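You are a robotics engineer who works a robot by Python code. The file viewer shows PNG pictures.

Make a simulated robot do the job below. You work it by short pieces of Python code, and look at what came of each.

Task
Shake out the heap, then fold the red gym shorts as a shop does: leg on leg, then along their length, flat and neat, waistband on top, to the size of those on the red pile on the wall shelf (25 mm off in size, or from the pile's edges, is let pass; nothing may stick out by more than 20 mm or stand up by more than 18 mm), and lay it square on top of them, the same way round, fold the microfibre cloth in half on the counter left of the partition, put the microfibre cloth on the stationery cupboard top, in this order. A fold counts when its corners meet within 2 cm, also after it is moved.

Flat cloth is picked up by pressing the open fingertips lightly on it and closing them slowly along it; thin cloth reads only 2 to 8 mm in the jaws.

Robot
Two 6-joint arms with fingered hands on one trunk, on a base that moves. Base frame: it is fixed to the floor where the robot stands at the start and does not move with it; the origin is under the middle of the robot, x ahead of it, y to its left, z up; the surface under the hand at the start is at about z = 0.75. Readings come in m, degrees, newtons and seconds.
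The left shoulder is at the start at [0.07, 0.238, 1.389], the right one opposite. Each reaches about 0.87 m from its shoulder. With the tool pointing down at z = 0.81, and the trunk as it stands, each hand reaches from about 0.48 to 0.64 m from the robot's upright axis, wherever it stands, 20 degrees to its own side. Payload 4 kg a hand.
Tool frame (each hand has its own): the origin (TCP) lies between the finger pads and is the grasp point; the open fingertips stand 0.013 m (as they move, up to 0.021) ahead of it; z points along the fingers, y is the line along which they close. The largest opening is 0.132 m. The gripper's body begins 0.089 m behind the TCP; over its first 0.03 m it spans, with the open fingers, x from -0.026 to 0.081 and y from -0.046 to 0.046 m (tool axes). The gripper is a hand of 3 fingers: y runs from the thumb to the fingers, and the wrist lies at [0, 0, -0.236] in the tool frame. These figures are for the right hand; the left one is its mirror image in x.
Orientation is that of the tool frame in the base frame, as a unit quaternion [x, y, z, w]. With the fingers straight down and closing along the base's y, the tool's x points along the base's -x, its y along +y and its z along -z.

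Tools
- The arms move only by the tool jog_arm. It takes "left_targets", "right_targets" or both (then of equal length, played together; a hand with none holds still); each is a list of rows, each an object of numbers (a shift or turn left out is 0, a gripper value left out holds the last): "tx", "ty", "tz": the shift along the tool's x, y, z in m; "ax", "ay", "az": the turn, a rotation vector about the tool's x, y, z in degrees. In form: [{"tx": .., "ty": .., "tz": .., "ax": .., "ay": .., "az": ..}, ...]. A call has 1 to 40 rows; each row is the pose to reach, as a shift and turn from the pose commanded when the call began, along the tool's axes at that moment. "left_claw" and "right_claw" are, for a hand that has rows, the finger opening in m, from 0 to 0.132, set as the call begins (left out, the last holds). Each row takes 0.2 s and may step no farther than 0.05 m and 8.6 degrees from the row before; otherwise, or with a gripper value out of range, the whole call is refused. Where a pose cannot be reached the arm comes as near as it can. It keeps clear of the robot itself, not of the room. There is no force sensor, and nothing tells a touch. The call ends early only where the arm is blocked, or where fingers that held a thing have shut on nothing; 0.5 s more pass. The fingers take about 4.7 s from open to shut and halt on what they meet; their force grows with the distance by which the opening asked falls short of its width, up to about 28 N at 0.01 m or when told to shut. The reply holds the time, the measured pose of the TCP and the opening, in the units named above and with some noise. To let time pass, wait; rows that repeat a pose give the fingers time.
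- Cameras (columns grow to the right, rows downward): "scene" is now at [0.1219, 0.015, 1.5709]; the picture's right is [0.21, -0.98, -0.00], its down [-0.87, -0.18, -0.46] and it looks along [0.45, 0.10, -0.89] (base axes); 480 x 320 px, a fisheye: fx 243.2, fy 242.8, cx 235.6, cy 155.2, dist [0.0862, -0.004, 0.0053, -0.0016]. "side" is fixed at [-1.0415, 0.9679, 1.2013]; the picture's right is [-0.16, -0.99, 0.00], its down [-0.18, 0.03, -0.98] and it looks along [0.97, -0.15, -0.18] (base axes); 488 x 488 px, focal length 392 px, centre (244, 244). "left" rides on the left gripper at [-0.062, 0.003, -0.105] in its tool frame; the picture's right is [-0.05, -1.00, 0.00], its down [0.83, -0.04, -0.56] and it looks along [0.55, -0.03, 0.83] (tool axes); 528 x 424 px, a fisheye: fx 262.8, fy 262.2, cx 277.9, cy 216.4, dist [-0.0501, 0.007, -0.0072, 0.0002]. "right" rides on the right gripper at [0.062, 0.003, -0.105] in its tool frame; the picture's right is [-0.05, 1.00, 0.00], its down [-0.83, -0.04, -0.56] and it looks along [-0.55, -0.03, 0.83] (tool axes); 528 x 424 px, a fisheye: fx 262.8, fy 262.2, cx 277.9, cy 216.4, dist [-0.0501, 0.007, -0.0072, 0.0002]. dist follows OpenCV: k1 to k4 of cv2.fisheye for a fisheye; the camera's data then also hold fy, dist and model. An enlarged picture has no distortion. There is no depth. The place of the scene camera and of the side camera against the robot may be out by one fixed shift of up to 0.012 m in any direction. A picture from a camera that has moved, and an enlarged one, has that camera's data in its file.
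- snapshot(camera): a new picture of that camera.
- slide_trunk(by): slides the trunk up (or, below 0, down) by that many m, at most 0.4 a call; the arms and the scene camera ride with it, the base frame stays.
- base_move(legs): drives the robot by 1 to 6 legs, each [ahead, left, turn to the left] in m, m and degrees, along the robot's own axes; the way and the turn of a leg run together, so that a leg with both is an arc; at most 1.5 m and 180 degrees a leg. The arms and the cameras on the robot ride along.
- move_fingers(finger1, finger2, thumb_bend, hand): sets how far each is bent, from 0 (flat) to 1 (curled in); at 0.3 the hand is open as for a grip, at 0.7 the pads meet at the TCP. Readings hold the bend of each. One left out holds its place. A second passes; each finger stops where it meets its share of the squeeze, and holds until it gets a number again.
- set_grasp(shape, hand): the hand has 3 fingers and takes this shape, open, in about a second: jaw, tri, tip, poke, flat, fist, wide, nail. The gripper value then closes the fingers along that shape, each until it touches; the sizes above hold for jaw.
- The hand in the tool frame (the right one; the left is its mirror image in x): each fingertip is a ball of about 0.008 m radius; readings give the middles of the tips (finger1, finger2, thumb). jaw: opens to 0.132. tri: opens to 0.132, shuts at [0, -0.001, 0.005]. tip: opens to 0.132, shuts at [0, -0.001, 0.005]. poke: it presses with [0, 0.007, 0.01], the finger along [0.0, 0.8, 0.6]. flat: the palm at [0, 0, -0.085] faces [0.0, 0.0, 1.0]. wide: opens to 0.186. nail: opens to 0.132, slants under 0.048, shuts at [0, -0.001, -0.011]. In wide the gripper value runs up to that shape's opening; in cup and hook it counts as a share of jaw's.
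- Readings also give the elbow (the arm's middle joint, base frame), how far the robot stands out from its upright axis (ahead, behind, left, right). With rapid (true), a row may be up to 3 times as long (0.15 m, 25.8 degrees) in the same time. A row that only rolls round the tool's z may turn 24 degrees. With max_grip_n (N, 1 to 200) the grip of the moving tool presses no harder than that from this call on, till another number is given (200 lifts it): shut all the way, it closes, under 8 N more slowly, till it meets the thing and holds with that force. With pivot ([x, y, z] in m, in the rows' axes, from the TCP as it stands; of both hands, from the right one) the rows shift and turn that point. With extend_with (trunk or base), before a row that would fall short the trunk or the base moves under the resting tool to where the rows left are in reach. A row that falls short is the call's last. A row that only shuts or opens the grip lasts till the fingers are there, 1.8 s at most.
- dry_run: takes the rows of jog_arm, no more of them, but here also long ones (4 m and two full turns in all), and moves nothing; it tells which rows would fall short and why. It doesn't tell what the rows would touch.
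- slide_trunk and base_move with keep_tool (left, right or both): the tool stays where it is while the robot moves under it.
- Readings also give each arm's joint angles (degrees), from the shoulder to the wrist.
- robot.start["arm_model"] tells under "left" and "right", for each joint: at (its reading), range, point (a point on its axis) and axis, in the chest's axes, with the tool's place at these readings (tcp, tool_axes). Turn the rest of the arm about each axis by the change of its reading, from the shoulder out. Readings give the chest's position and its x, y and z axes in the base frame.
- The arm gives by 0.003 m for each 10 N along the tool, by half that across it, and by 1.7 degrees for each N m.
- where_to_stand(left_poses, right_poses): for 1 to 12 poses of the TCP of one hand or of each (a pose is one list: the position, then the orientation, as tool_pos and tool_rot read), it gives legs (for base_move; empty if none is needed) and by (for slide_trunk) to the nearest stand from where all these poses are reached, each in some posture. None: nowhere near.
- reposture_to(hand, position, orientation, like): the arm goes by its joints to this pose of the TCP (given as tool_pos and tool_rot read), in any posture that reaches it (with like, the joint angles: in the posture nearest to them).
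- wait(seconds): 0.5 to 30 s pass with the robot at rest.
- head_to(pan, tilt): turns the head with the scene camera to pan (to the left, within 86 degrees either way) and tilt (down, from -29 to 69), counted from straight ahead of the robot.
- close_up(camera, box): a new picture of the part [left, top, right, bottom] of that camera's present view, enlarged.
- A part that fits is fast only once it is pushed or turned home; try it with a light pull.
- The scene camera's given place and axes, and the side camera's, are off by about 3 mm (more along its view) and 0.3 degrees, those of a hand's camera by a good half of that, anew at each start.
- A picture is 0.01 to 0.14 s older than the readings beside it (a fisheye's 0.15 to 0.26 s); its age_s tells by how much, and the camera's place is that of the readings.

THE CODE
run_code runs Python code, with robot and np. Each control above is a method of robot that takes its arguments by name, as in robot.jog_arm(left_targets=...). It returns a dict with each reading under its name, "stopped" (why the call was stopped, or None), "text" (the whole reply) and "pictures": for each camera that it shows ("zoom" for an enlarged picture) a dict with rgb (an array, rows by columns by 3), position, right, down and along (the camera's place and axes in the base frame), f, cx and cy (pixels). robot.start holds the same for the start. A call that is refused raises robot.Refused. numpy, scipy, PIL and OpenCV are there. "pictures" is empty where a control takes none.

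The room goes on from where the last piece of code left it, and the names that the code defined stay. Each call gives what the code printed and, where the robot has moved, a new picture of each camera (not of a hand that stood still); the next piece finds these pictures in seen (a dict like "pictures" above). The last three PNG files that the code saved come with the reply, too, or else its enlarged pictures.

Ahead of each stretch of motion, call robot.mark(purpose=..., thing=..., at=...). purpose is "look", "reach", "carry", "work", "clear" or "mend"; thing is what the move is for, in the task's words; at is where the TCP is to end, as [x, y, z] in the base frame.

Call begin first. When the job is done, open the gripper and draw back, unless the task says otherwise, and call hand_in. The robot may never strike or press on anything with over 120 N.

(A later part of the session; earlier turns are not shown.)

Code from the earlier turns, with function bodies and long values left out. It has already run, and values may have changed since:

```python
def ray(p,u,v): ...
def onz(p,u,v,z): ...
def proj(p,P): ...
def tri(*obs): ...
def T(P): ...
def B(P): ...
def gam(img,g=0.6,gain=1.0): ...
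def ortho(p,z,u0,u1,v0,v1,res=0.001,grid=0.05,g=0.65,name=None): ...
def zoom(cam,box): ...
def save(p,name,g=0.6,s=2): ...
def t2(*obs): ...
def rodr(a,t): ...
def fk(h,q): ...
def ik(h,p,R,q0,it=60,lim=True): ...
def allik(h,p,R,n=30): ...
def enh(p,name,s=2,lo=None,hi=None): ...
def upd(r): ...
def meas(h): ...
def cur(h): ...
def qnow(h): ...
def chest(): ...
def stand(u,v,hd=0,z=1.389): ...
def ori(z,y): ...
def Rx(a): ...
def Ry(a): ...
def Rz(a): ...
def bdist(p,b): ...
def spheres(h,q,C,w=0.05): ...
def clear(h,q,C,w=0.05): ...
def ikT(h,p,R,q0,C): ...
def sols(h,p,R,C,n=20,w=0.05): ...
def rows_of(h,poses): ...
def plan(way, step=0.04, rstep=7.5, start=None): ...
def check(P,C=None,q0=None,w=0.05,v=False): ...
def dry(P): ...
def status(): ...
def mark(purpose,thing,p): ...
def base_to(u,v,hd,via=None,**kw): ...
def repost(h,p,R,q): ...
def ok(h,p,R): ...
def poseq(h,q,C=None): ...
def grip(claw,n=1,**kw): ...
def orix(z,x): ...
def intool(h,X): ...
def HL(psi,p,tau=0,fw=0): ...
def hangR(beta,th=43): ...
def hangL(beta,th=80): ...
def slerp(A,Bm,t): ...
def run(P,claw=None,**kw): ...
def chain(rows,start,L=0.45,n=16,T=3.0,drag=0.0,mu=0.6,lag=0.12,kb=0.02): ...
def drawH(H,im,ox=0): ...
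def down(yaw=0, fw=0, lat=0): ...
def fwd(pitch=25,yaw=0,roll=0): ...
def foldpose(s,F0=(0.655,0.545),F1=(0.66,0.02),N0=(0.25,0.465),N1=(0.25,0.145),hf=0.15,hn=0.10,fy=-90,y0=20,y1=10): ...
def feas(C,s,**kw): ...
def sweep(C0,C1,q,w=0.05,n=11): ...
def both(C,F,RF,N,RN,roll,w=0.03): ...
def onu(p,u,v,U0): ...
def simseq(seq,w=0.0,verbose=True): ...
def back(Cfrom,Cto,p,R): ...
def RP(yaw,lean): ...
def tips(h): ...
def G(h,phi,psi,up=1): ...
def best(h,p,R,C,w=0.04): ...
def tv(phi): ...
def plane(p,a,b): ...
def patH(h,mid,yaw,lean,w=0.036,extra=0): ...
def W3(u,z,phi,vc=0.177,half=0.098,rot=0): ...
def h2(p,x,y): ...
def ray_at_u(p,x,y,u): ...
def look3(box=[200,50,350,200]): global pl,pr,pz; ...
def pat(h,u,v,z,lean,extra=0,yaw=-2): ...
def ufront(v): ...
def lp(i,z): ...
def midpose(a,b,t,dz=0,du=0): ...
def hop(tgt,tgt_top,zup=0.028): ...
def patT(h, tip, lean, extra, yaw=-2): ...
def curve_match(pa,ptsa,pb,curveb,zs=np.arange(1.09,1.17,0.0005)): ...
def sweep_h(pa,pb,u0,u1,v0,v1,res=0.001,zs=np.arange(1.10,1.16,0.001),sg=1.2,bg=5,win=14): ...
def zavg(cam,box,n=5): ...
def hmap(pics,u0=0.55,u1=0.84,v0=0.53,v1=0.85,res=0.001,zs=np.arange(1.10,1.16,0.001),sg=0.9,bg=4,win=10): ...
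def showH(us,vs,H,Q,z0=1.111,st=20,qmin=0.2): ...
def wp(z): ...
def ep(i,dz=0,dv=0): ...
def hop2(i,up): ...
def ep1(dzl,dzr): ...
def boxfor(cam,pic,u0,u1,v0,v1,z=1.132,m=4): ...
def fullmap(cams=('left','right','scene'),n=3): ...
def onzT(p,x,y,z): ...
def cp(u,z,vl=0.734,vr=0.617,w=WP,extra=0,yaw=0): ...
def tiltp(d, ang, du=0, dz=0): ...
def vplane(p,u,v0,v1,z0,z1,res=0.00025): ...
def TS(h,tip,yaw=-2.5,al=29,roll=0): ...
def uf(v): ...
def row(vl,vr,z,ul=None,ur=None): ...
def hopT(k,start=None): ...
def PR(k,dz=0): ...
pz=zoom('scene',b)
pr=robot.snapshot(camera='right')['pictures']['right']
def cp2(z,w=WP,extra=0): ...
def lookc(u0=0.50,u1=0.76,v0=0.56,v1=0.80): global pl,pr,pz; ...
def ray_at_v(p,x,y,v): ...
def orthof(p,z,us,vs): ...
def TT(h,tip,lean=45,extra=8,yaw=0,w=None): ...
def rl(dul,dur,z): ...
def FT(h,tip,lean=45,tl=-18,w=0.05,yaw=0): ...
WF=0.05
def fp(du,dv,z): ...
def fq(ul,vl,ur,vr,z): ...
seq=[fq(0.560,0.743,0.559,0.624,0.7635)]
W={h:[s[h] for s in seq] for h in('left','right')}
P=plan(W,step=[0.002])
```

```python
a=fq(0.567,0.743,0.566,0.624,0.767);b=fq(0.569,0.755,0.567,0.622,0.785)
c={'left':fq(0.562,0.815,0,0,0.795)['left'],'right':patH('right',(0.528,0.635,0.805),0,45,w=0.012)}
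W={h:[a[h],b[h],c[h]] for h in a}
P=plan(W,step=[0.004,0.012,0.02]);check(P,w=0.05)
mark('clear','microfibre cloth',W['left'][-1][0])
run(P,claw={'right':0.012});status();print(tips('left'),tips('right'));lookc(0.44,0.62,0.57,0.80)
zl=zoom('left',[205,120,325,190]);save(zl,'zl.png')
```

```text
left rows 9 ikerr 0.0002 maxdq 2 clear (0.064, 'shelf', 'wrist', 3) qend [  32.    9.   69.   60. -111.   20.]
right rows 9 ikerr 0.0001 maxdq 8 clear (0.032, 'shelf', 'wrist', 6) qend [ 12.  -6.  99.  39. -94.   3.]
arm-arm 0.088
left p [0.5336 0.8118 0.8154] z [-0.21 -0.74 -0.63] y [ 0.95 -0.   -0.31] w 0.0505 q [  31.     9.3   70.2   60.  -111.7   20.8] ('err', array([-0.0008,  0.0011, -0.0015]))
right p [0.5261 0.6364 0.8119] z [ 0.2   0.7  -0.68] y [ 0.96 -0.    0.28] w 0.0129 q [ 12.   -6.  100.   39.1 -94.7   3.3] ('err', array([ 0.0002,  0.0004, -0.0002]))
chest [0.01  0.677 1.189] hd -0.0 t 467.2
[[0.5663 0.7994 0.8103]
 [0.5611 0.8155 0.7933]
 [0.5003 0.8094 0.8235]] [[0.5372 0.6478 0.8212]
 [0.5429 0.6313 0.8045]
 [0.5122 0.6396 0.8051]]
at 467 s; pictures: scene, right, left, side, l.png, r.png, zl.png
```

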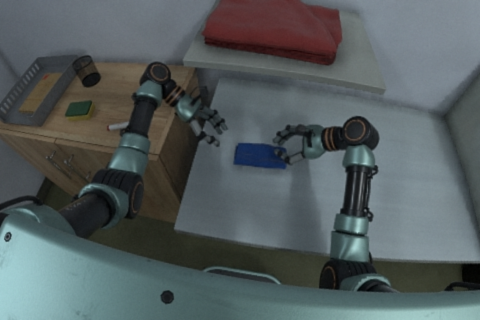

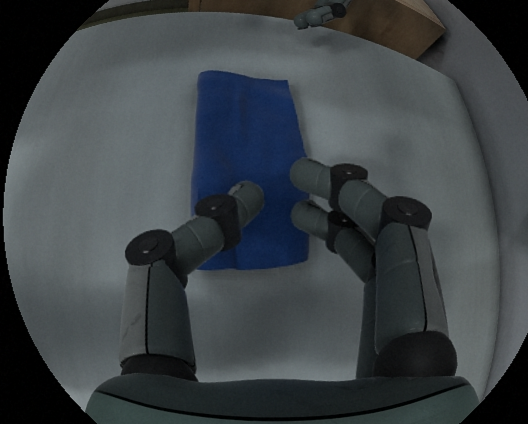

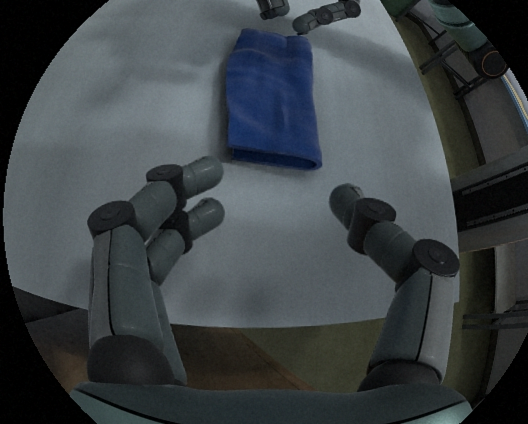

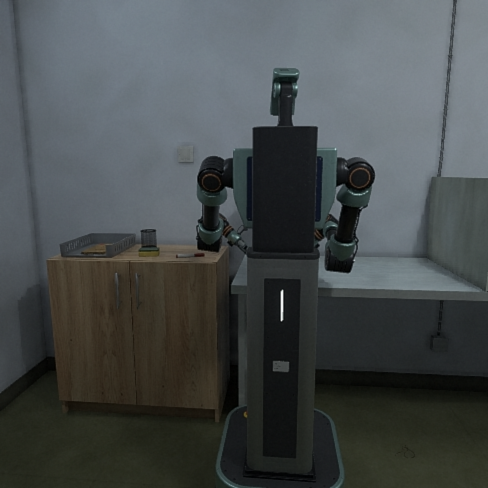

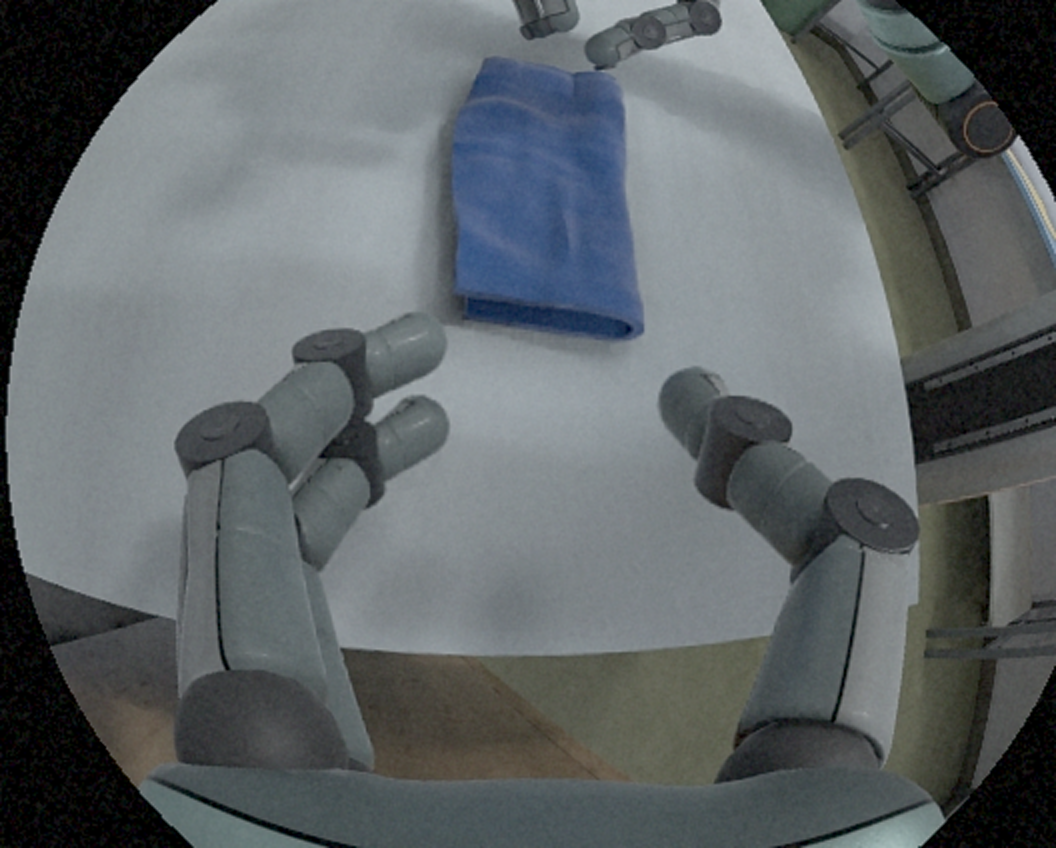

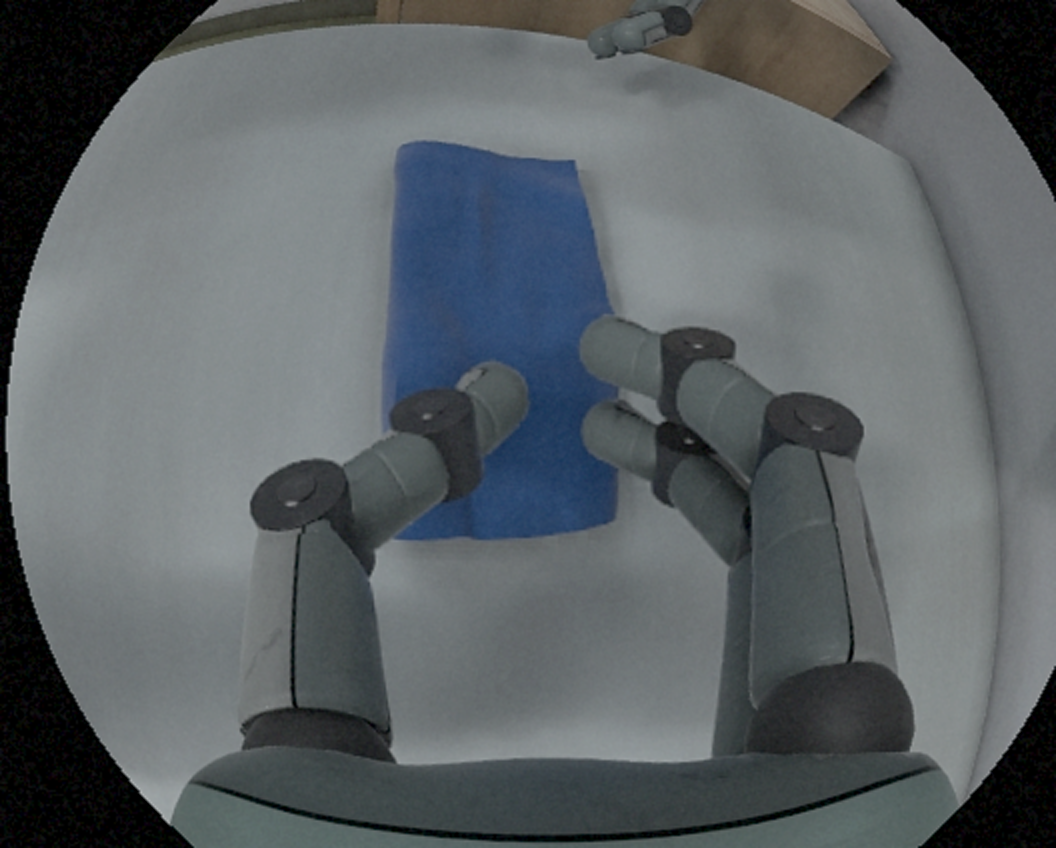

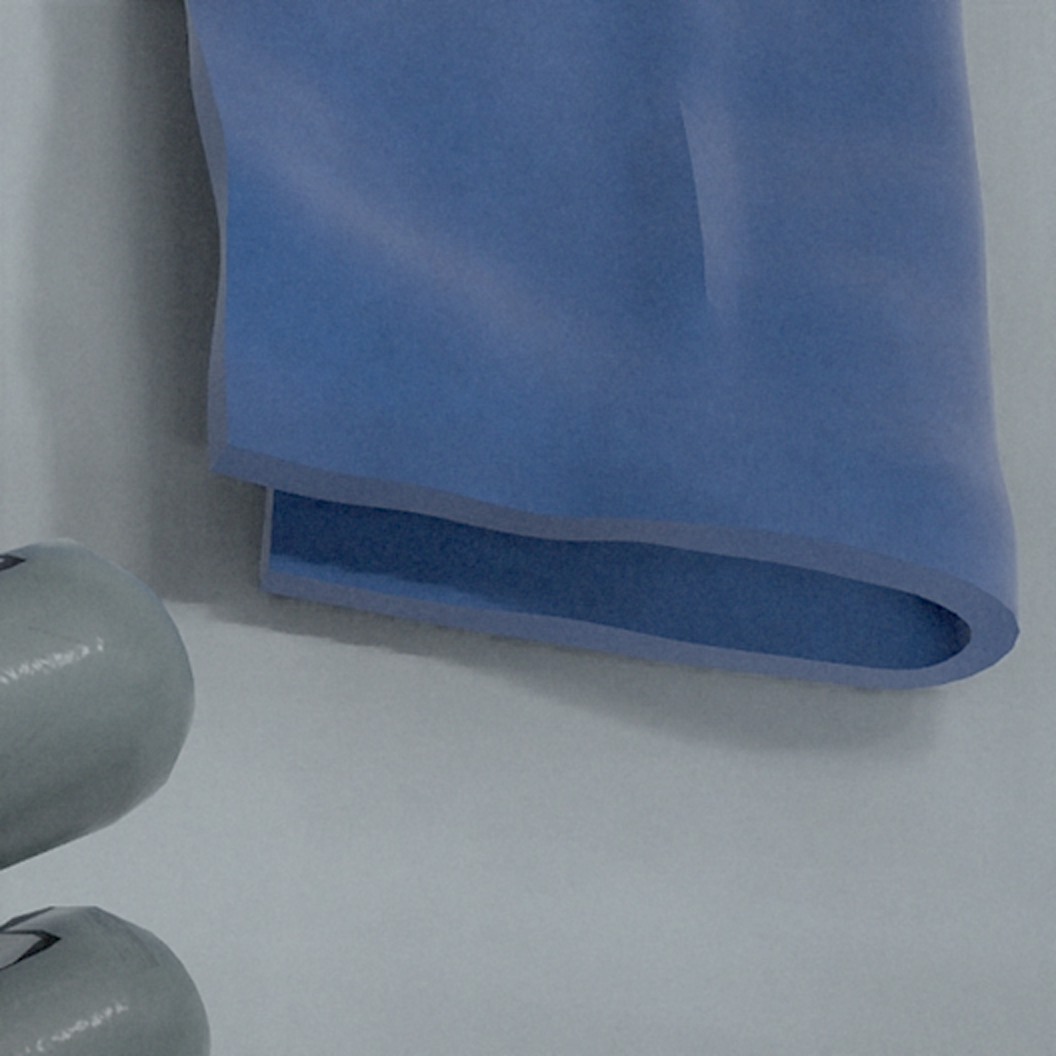

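View /tmp/z.png

```text
The path /tmp/z.png does not exist. Please provide a valid path.
```

```python
save(pz,'z.png')
print('BL',np.round(T(onz(zl,270/2,572/2,0.7555)),4),'TL',np.round(T(onz(zl,226/2,443/2,0.763)),4))
print('TR',np.round(T(onz(pr,615/2,520/2,0.762)),4))
```

```text
BL [0.5482 0.7628 0.7555] TL [0.5538 0.7558 0.763 ]
TR [0.558  0.6101 0.762 ]
at 467 s; pictures: z.png
```

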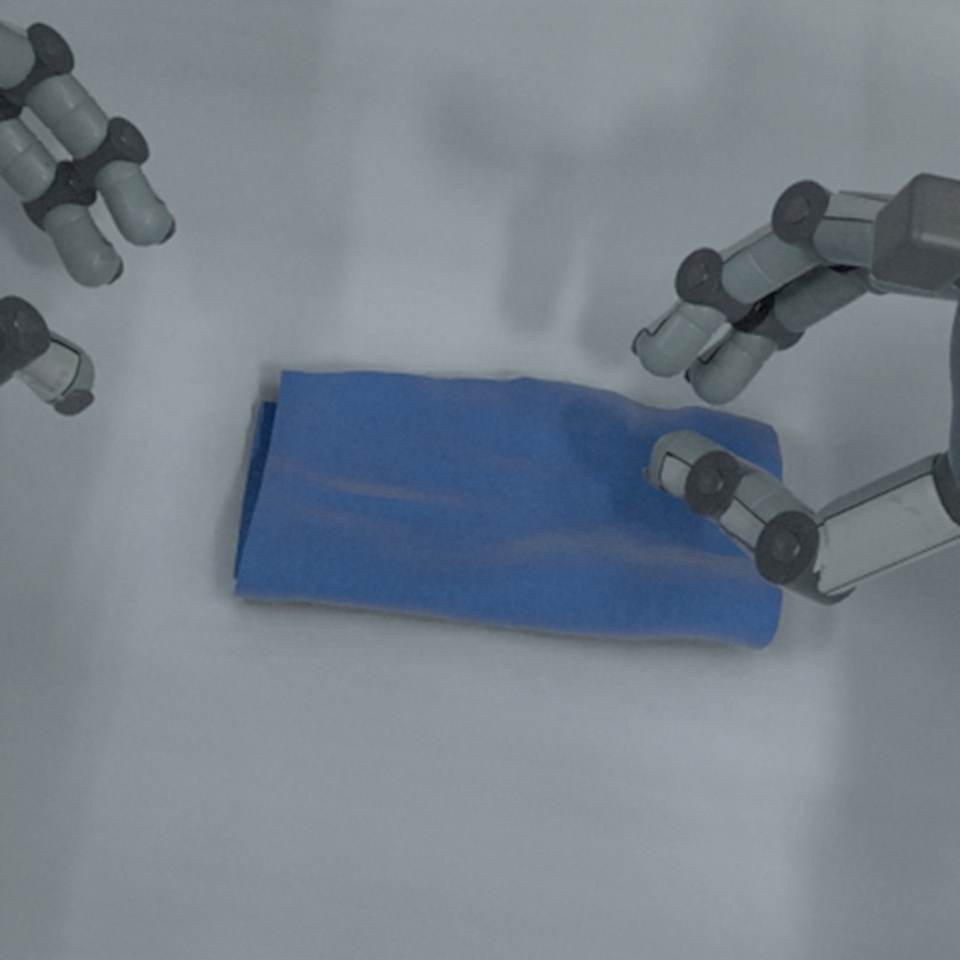

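```python
for x,y in [(235,596),(400,612),(550,633),(700,637),(765,647)]: print(np.round(T(onz(pz,x/2,y/2,0.762)),4))
Rp=patH('right',(0.529,0.638,0.769),0,52,w=0.0129)
Rp2=patH('right',(0.529,0.666,0.769),0,52,w=0.0129)
for phi,psi in [(-20,40),(-30,40),(-30,35),(-40,40)]:
    RG=G('left',phi,psi);print('phi',phi,'psi',psi)
    simseq([('arm',{'right':Rp,'left':((0.46,0.77,0.845),RG)}),('arm',{'right':Rp2,'left':((0.46,0.77,0.845),RG)}),('base',(-0.24,0.677,0)),('arm',{'left':((0.205,0.755,0.785),RG)}),('arm',{'left':((0.246,0.720,0.760),RG)})],w=0.036)
```

```text
[0.4777 0.7549 0.762 ]
[0.4806 0.708  0.762 ]
[0.4811 0.6655 0.762 ]
[0.487  0.6238 0.762 ]
[0.487  0.6057 0.762 ]
phi -20 psi 40
right rows 12 ikerr 0.0002 maxdq 1 clear (0.046, 'shelf', 'wrist', 0) qend [ 11.  -2.  90.  50. -86.  -5.]
left rows 12 ikerr 0.0001 maxdq 13 clear (0.074, 'shelf', 'wrist', 2) qend [-24.   3. 124.  61. -47. -48.]
arm-arm 0.130
right rows 2 ikerr 0.0000 maxdq 2 clear (0.056, 'counter', 'palm', 0) qend [ 11.  -7.  90.  45. -86.  -5.]
left rows 2 ikerr 0.0001 maxdq 0 clear (0.078, 'counter', 'palm', 0) qend [-24.   3. 124.  61. -47. -48.]
arm-arm 0.106
left (0.079, 'counter', 'palm', np.float64(0.0))
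right (0.057, 'counter', 'palm', np.float64(0.0))
after base {'left': array([0.21 , 0.77 , 0.846]), 'right': array([0.277, 0.666, 0.778])}
left rows 4 ikerr 0.0000 maxdq 4 clear (0.118, 'counter', 'palm', 3) qend [-25.  -2. 113.  68. -44. -63.]
left rows 3 ikerr 0.0007 maxdq 4 clear (0.072, 'counter', 'palm', 2) qend [-17.  -8. 102.  65. -44. -68.]
phi -30 psi 40
right rows 11 ikerr 0.0001 maxdq 2 clear (0.046, 'shelf', 'wrist', 0) qend [ 11.  -2.  90.  50. -86.  -5.]
left rows 11 ikerr 0.0001 maxdq 10 clear (0.072, 'shelf', 'wrist', 2) qend [-21.   3. 126.  51. -56. -31.]
arm-arm 0.132
right rows 2 ikerr 0.0000 maxdq 2 clear (0.056, 'counter', 'palm', 0) qend [ 11.  -7.  90.  45. -86.  -5.]
left rows 2 ikerr 0.0001 maxdq 0 clear (0.093, 'counter', 'palm', 0) qend [-21.   3. 126.  51. -56. -31.]
arm-arm 0.108
left (0.094, 'counter', 'palm', np.float64(0.0))
right (0.057, 'counter', 'palm', np.float64(0.0))
after base {'left': array([0.21 , 0.77 , 0.846]), 'right': array([0.277, 0.666, 0.778])}
left rows 4 ikerr 0.0000 maxdq 3 clear (0.121, 'counter', 'palm', 3) qend [-23.  -2. 117.  55. -51. -44.]
left rows 3 ikerr 0.0062 maxdq 4 clear (0.073, 'counter', 'palm', 2) qend [-15.  -8. 106.  51. -51. -49.]
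phi -30 psi 35
right rows 11 ikerr 0.0001 maxdq 2 clear (0.046, 'shelf', 'wrist', 0) qend [ 11.  -2.  90.  50. -86.  -5.]
left rows 11 ikerr 0.0001 maxdq 10 clear (0.067, 'shelf', 'wrist', 2) qend [-23.  -3. 129.  43. -57. -31.]
arm-arm 0.132
right rows 2 ikerr 0.0000 maxdq 2 clear (0.056, 'counter', 'palm', 0) qend [ 11.  -7.  90.  45. -86.  -5.]
left rows 2 ikerr 0.0001 maxdq 0 clear (0.096, 'counter', 'palm', 0) qend [-23.  -3. 129.  43. -57. -31.]
arm-arm 0.108
left (0.097, 'counter', 'palm', np.float64(0.0))
right (0.057, 'counter', 'palm', np.float64(0.0))
after base {'left': array([0.21 , 0.77 , 0.846]), 'right': array([0.277, 0.666, 0.778])}
left rows 4 ikerr 0.0000 maxdq 3 clear (0.126, 'counter', 'palm', 3) qend [-25.  -7. 119.  47. -50. -43.]
left rows 3 ikerr 0.0393 maxdq 4 clear (0.076, 'counter', 'palm', 2) qend [-17.  -8. 108.  43. -49. -47.]
phi -40 psi 40
right rows 10 ikerr 0.0001 maxdq 2 clear (0.047, 'shelf', 'wrist', 0) qend [ 11.  -2.  90.  50. -86.  -5.]
left rows 10 ikerr 0.0000 maxdq 9 clear (0.07, 'shelf', 'wrist', 2) qend [-16.   3. 128.  45. -67. -18.]
arm-arm 0.134
right rows 2 ikerr 0.0000 maxdq 2 clear (0.056, 'counter', 'palm', 0) qend [ 11.  -7.  90.  45. -86.  -5.]
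left rows 2 ikerr 0.0000 maxdq 0 clear (0.107, 'counter', 'palm', 0) qend [-16.   3. 128.  45. -67. -18.]
arm-arm 0.111
left (0.108, 'counter', 'palm', np.float64(0.0))
right (0.057, 'counter', 'palm', np.float64(0.0))
after base {'left': array([0.21 , 0.77 , 0.846]), 'right': array([0.277, 0.666, 0.778])}
left rows 4 ikerr 0.0000 maxdq 3 clear (0.12, 'counter', 'palm', 3) qend [-19.  -2. 119.  46. -61. -29.]
left rows 3 ikerr 0.0098 maxdq 4 clear (0.072, 'counter', 'palm', 2) qend [-12.  -8. 108.  42. -60. -34.]
at 467 s; pictures: none, as the robot has not moved
```

```python
RG=G('left',-25,43)
def RP(u,v,z): return patH('right',(u,v,z),0,55,w=0.0129)
W={'right':[RP(0.530,0.640,0.786),RP(0.530,0.640,0.7695)],'left':[((0.465,0.785,0.838),RG),((0.460,0.785,0.836),RG)]}
P=plan(W,step=[0.02,0.005]);check(P,w=0.036);dry(P)
mark('reach','microfibre cloth',W['right'][-1][0])
run(P,claw={'left':0.036});status();print(tips('left'),tips('right'));lookc(0.44,0.62,0.57,0.80)
```

```text
right rows 16 ikerr 0.0001 maxdq 2 clear (0.045, 'shelf', 'wrist', 0) qend [ 11.  -1.  88.  54. -85.  -7.]
left rows 16 ikerr 0.0001 maxdq 11 clear (0.075, 'counter', 'palm', 15) qend [-22.  10. 122.  65. -48. -41.]
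arm-arm 0.134
every row is in reach
left fingertips at the last pose, as now bent (base frame): [[0.648, 0.632, 0.867], [0.667, 0.644, 0.86], [0.629, 0.646, 0.803]]
right fingertips at the last pose, as now bent (base frame): [[0.684, 0.496, 0.786], [0.687, 0.481, 0.768], [0.658, 0.495, 0.769]]
left p [0.4593 0.7862 0.8353] z [ 0.66 -0.68 -0.31] y [0.43 0.   0.91] w 0.0361 q [-22.1  10.6 122.1  65.1 -48.3 -40.6] ('err', array([-0.0007,  0.0012, -0.0007]))
right p [0.5276 0.6401 0.7758] z [ 0.18  0.82 -0.54] y [0.95 0.   0.31] w 0.0129 q [ 11.1  -1.1  88.7  54.3 -85.2  -6.9] ('err', array([-0.0001,  0.0003, -0.0008]))
chest [0.009 0.677 1.189] hd -0.0 t 470.9
[[0.4656 0.7746 0.8602]
 [0.4809 0.7916 0.8539]
 [0.451  0.7829 0.8099]] [[0.5377 0.6503 0.7873]
 [0.5449 0.6373 0.7683]
 [0.5136 0.6437 0.7691]]
at 471 s; pictures: scene, right, left, side, z.png, l.png, r.png
```

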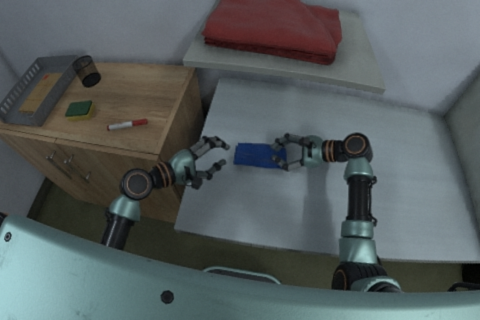

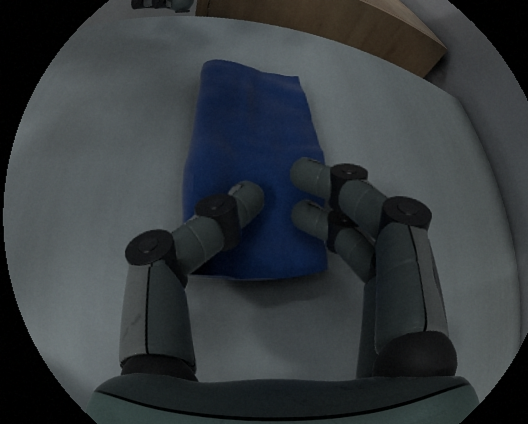

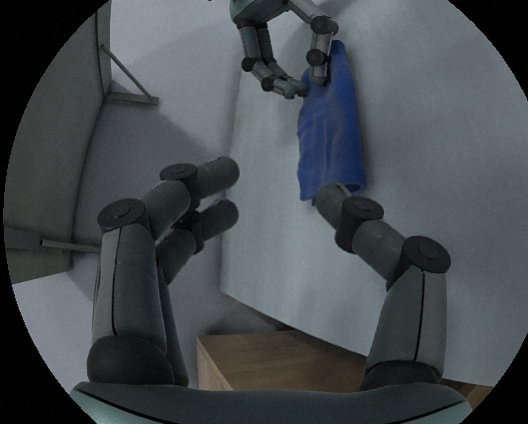

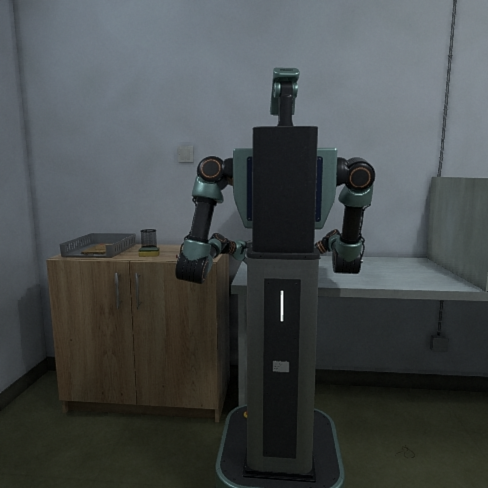

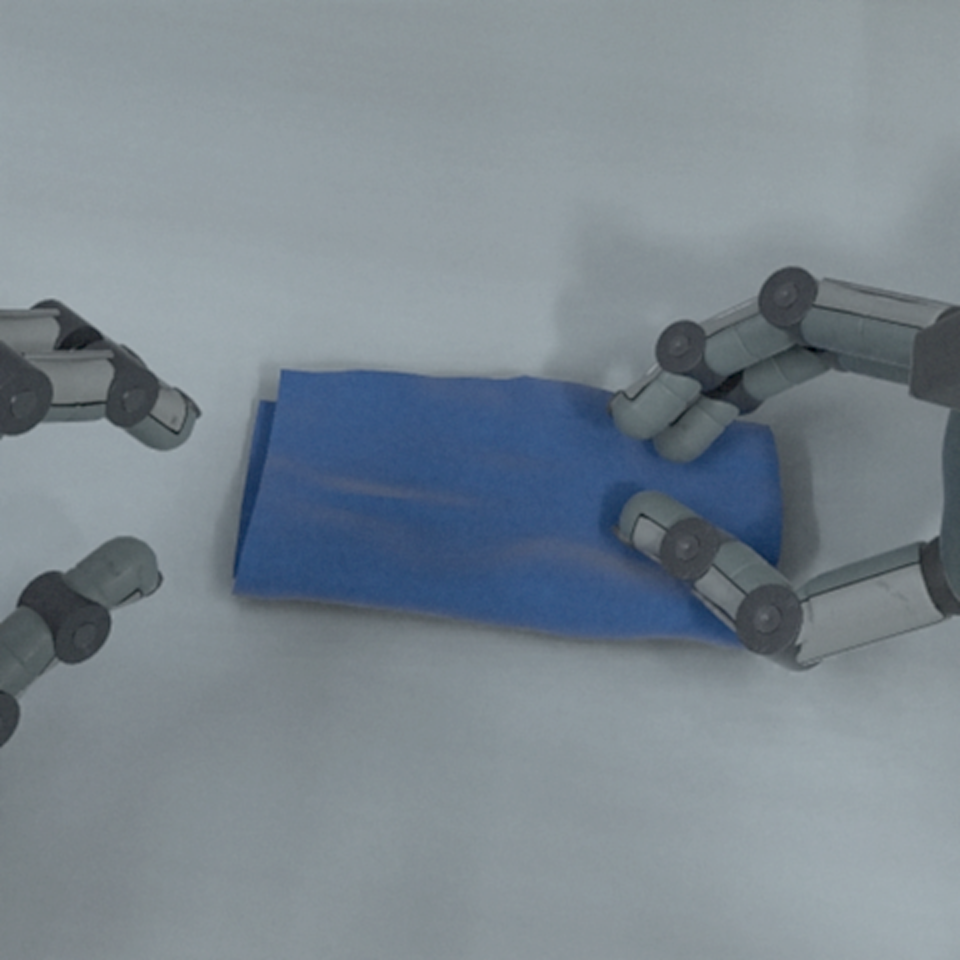

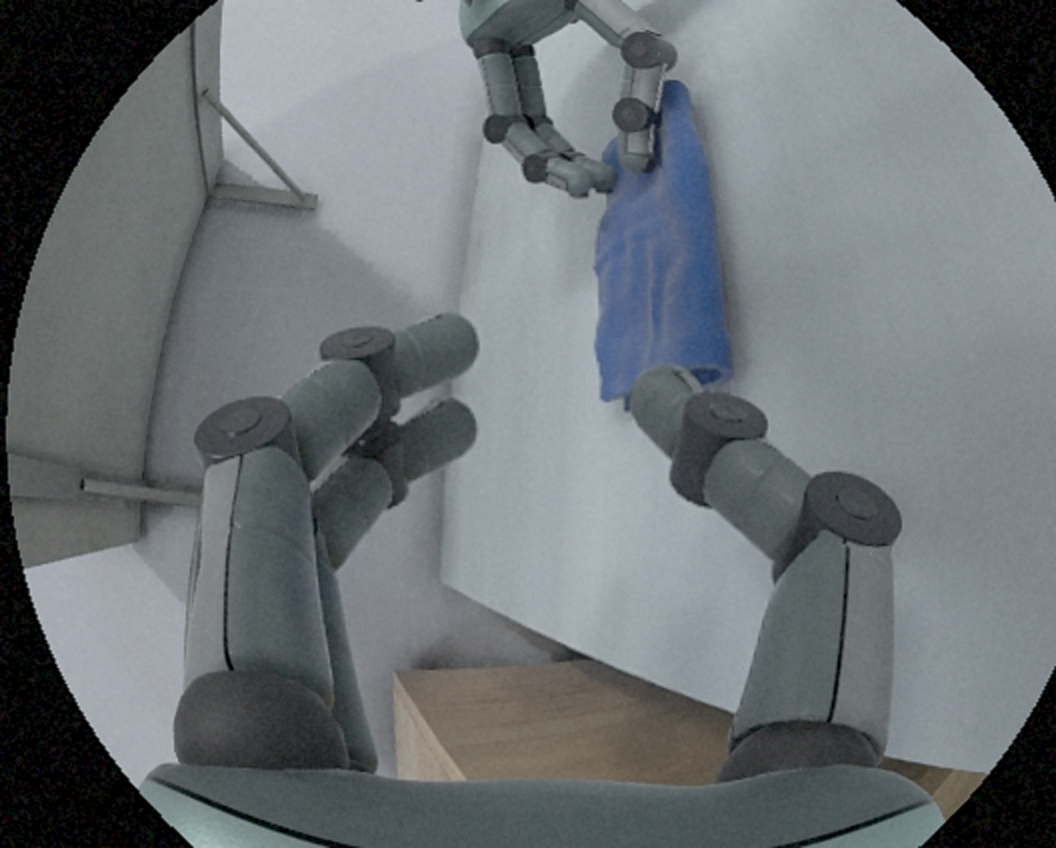

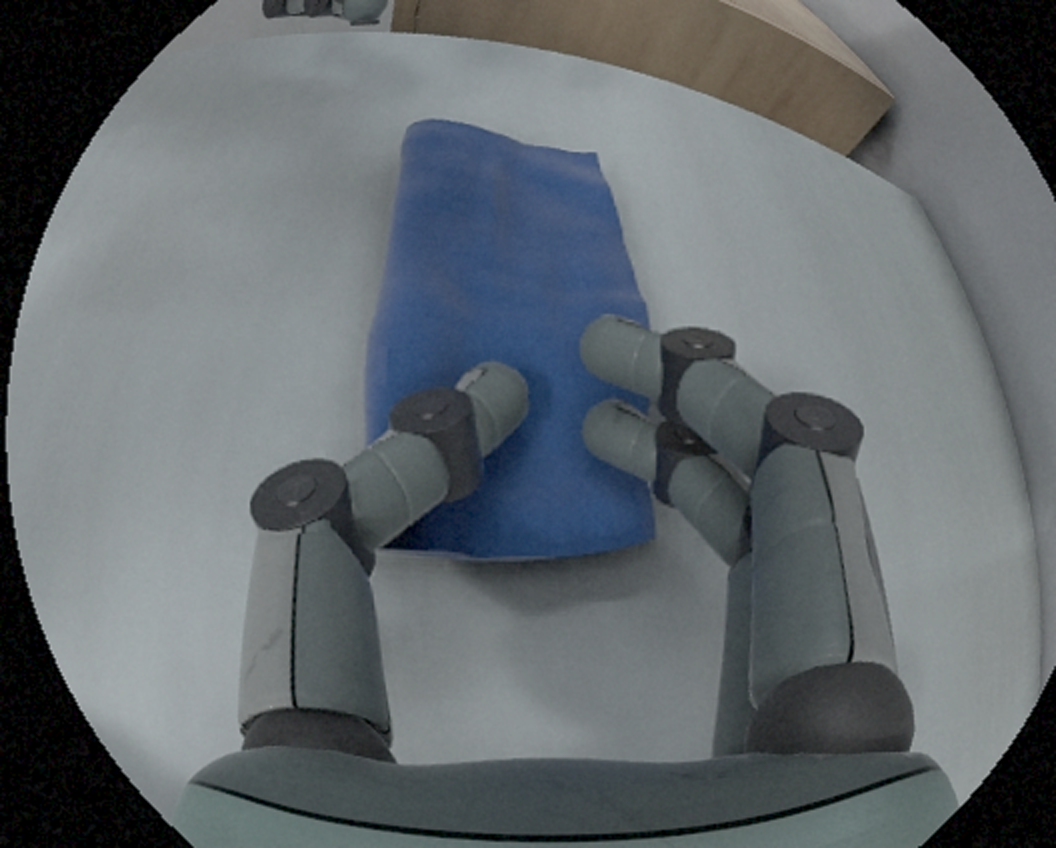

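```python
W={'right':[RP(0.529,0.643,0.7688),RP(0.524,0.674,0.7688)]}
P=plan(W,step=[0.003,0.008]);check(P,w=0.013)
mark('carry','microfibre cloth',W['right'][-1][0]+[-0.245,0,0])
run(P);status();print(tips('right'));lookc(0.44,0.62,0.60,0.83)
```

```text
right rows 6 ikerr 0.0001 maxdq 1 clear (0.051, 'counter', 'palm', 0) qend [ 11.  -7.  89.  49. -85.  -7.]
left p [0.4594 0.7859 0.8355] z [ 0.66 -0.68 -0.31] y [0.43 0.   0.91] w 0.0361 q [-22.   10.5 122.1  65.  -48.4 -40.6] ('err', array([-0.0006,  0.0009, -0.0005]))
right p [0.5213 0.6749 0.7753] z [ 0.18  0.82 -0.54] y [ 0.95 -0.    0.31] w 0.0129 q [ 10.   -6.8  89.6  48.6 -85.1  -7.1] ('err', array([-0.0004,  0.0012, -0.0006]))
chest [0.009 0.678 1.189] hd -0.0 t 472.5
[[0.5314 0.6851 0.7868]
 [0.5386 0.6721 0.7678]
 [0.5074 0.6785 0.7686]]
at 473 s; pictures: scene, right, side, z.png, l.png, r.png
```

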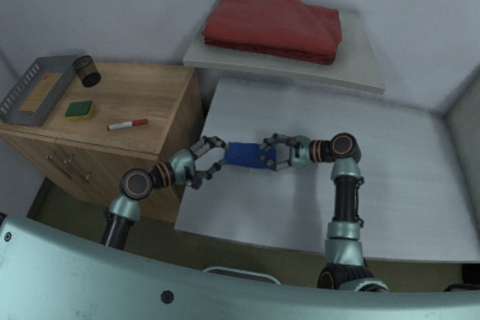

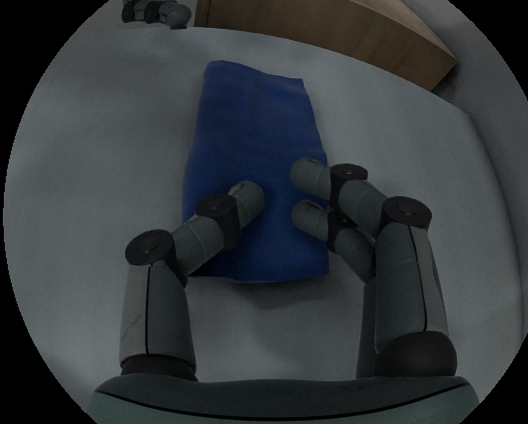

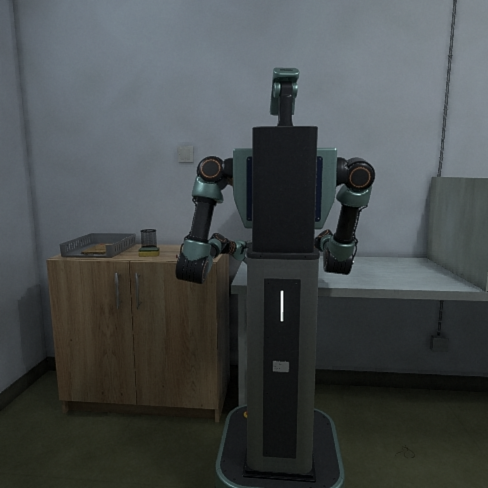

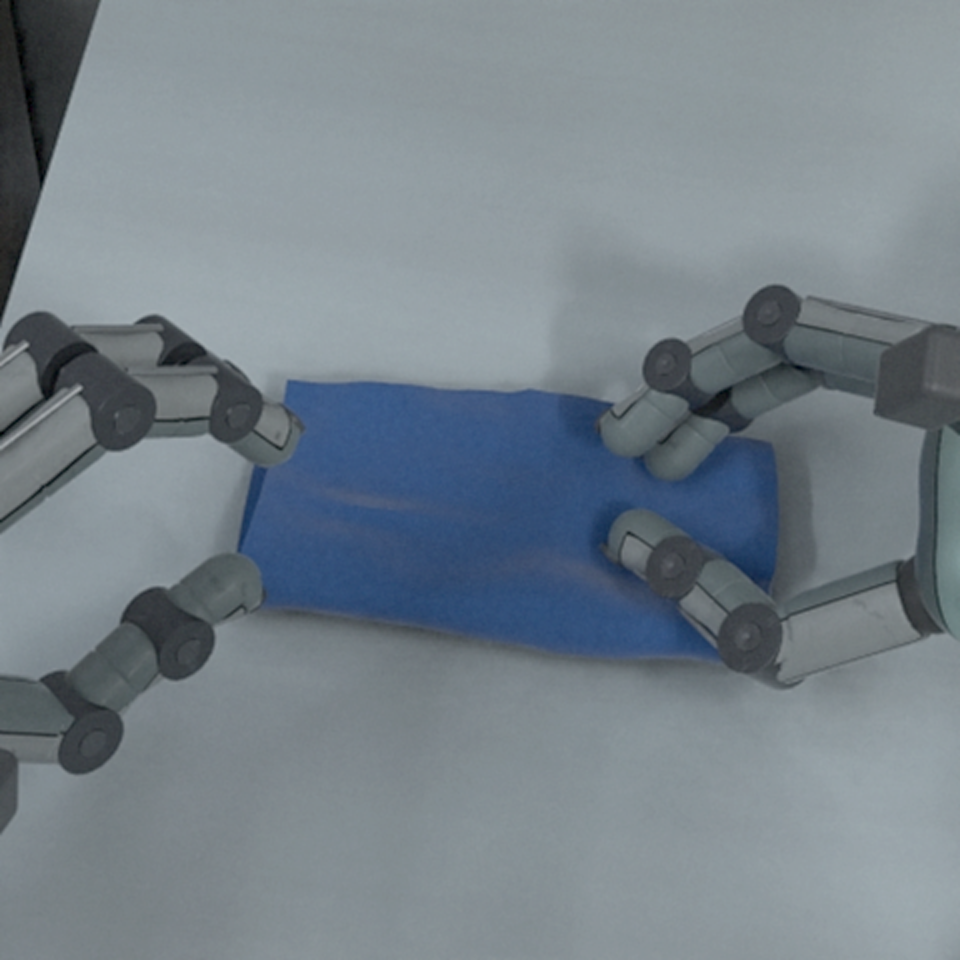

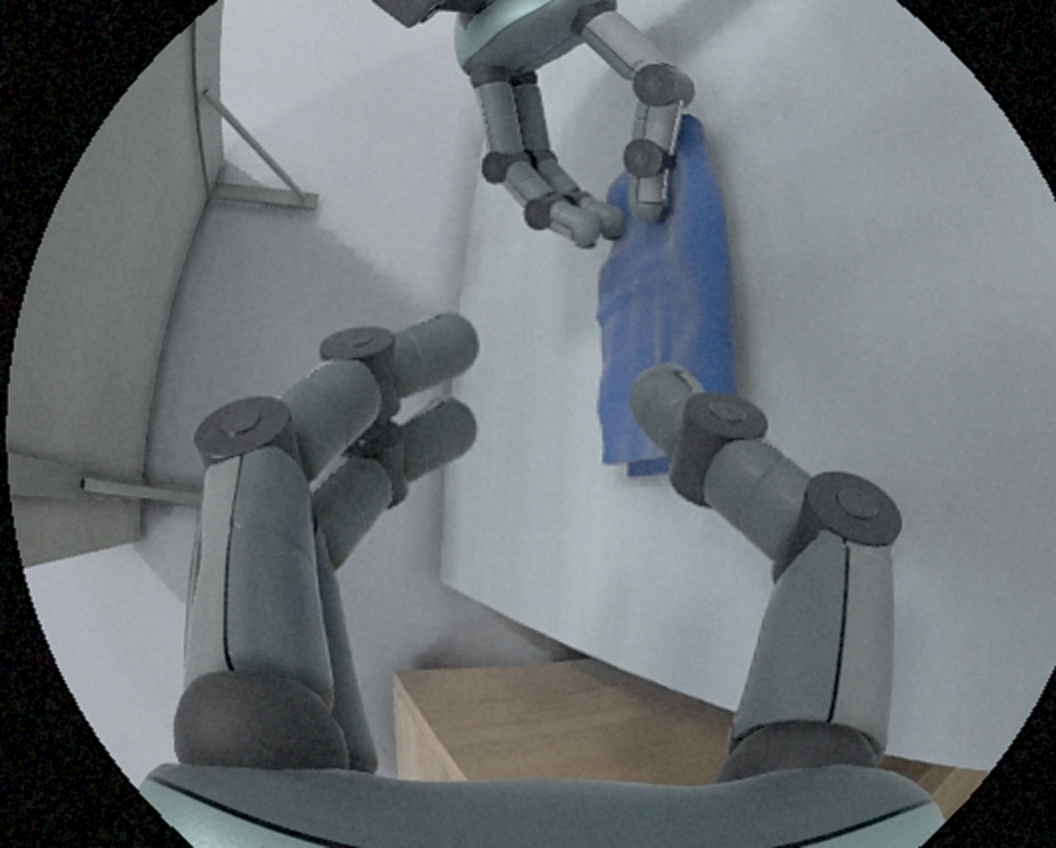

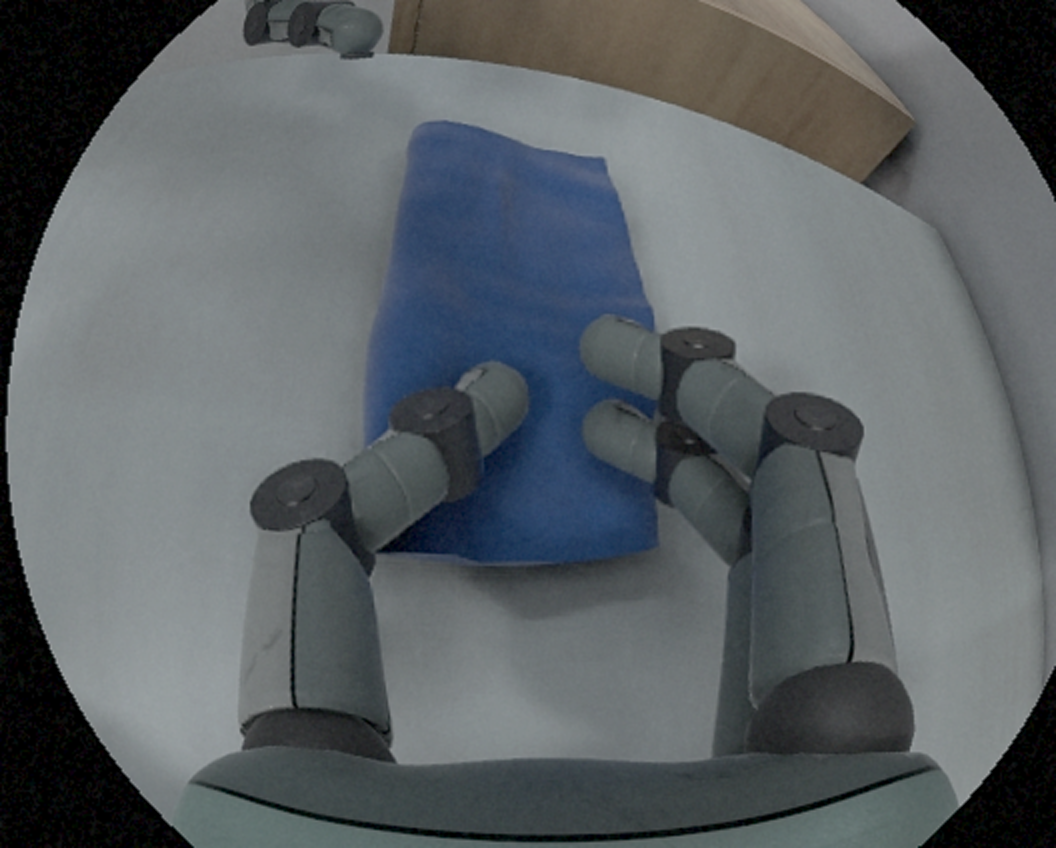

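```python
run(plan({'right':[RP(0.521,0.674,0.7676)]}))
r=base_to(0.011-0.11,0.677,0);status();print(tips('right'));lookc(0.33,0.51,0.60,0.83)
```

```text
left p [0.3526 0.7876 0.8357] z [ 0.66 -0.68 -0.31] y [0.43 0.   0.9 ] w 0.0361 q [-22.   10.4 122.1  65.  -48.4 -40.6] 
right p [0.4122 0.6765 0.7743] z [ 0.18  0.82 -0.54] y [0.95 0.   0.31] w 0.0129 q [  9.6  -6.8  89.9  48.7 -85.   -7.2] 
chest [-0.098  0.678  1.189] hd 0.1 t 477.2
[[0.4223 0.6867 0.7858]
 [0.4295 0.6736 0.7668]
 [0.3983 0.68   0.7676]]
at 477 s; pictures: scene, right, left, side, z.png, l.png, r.png
```

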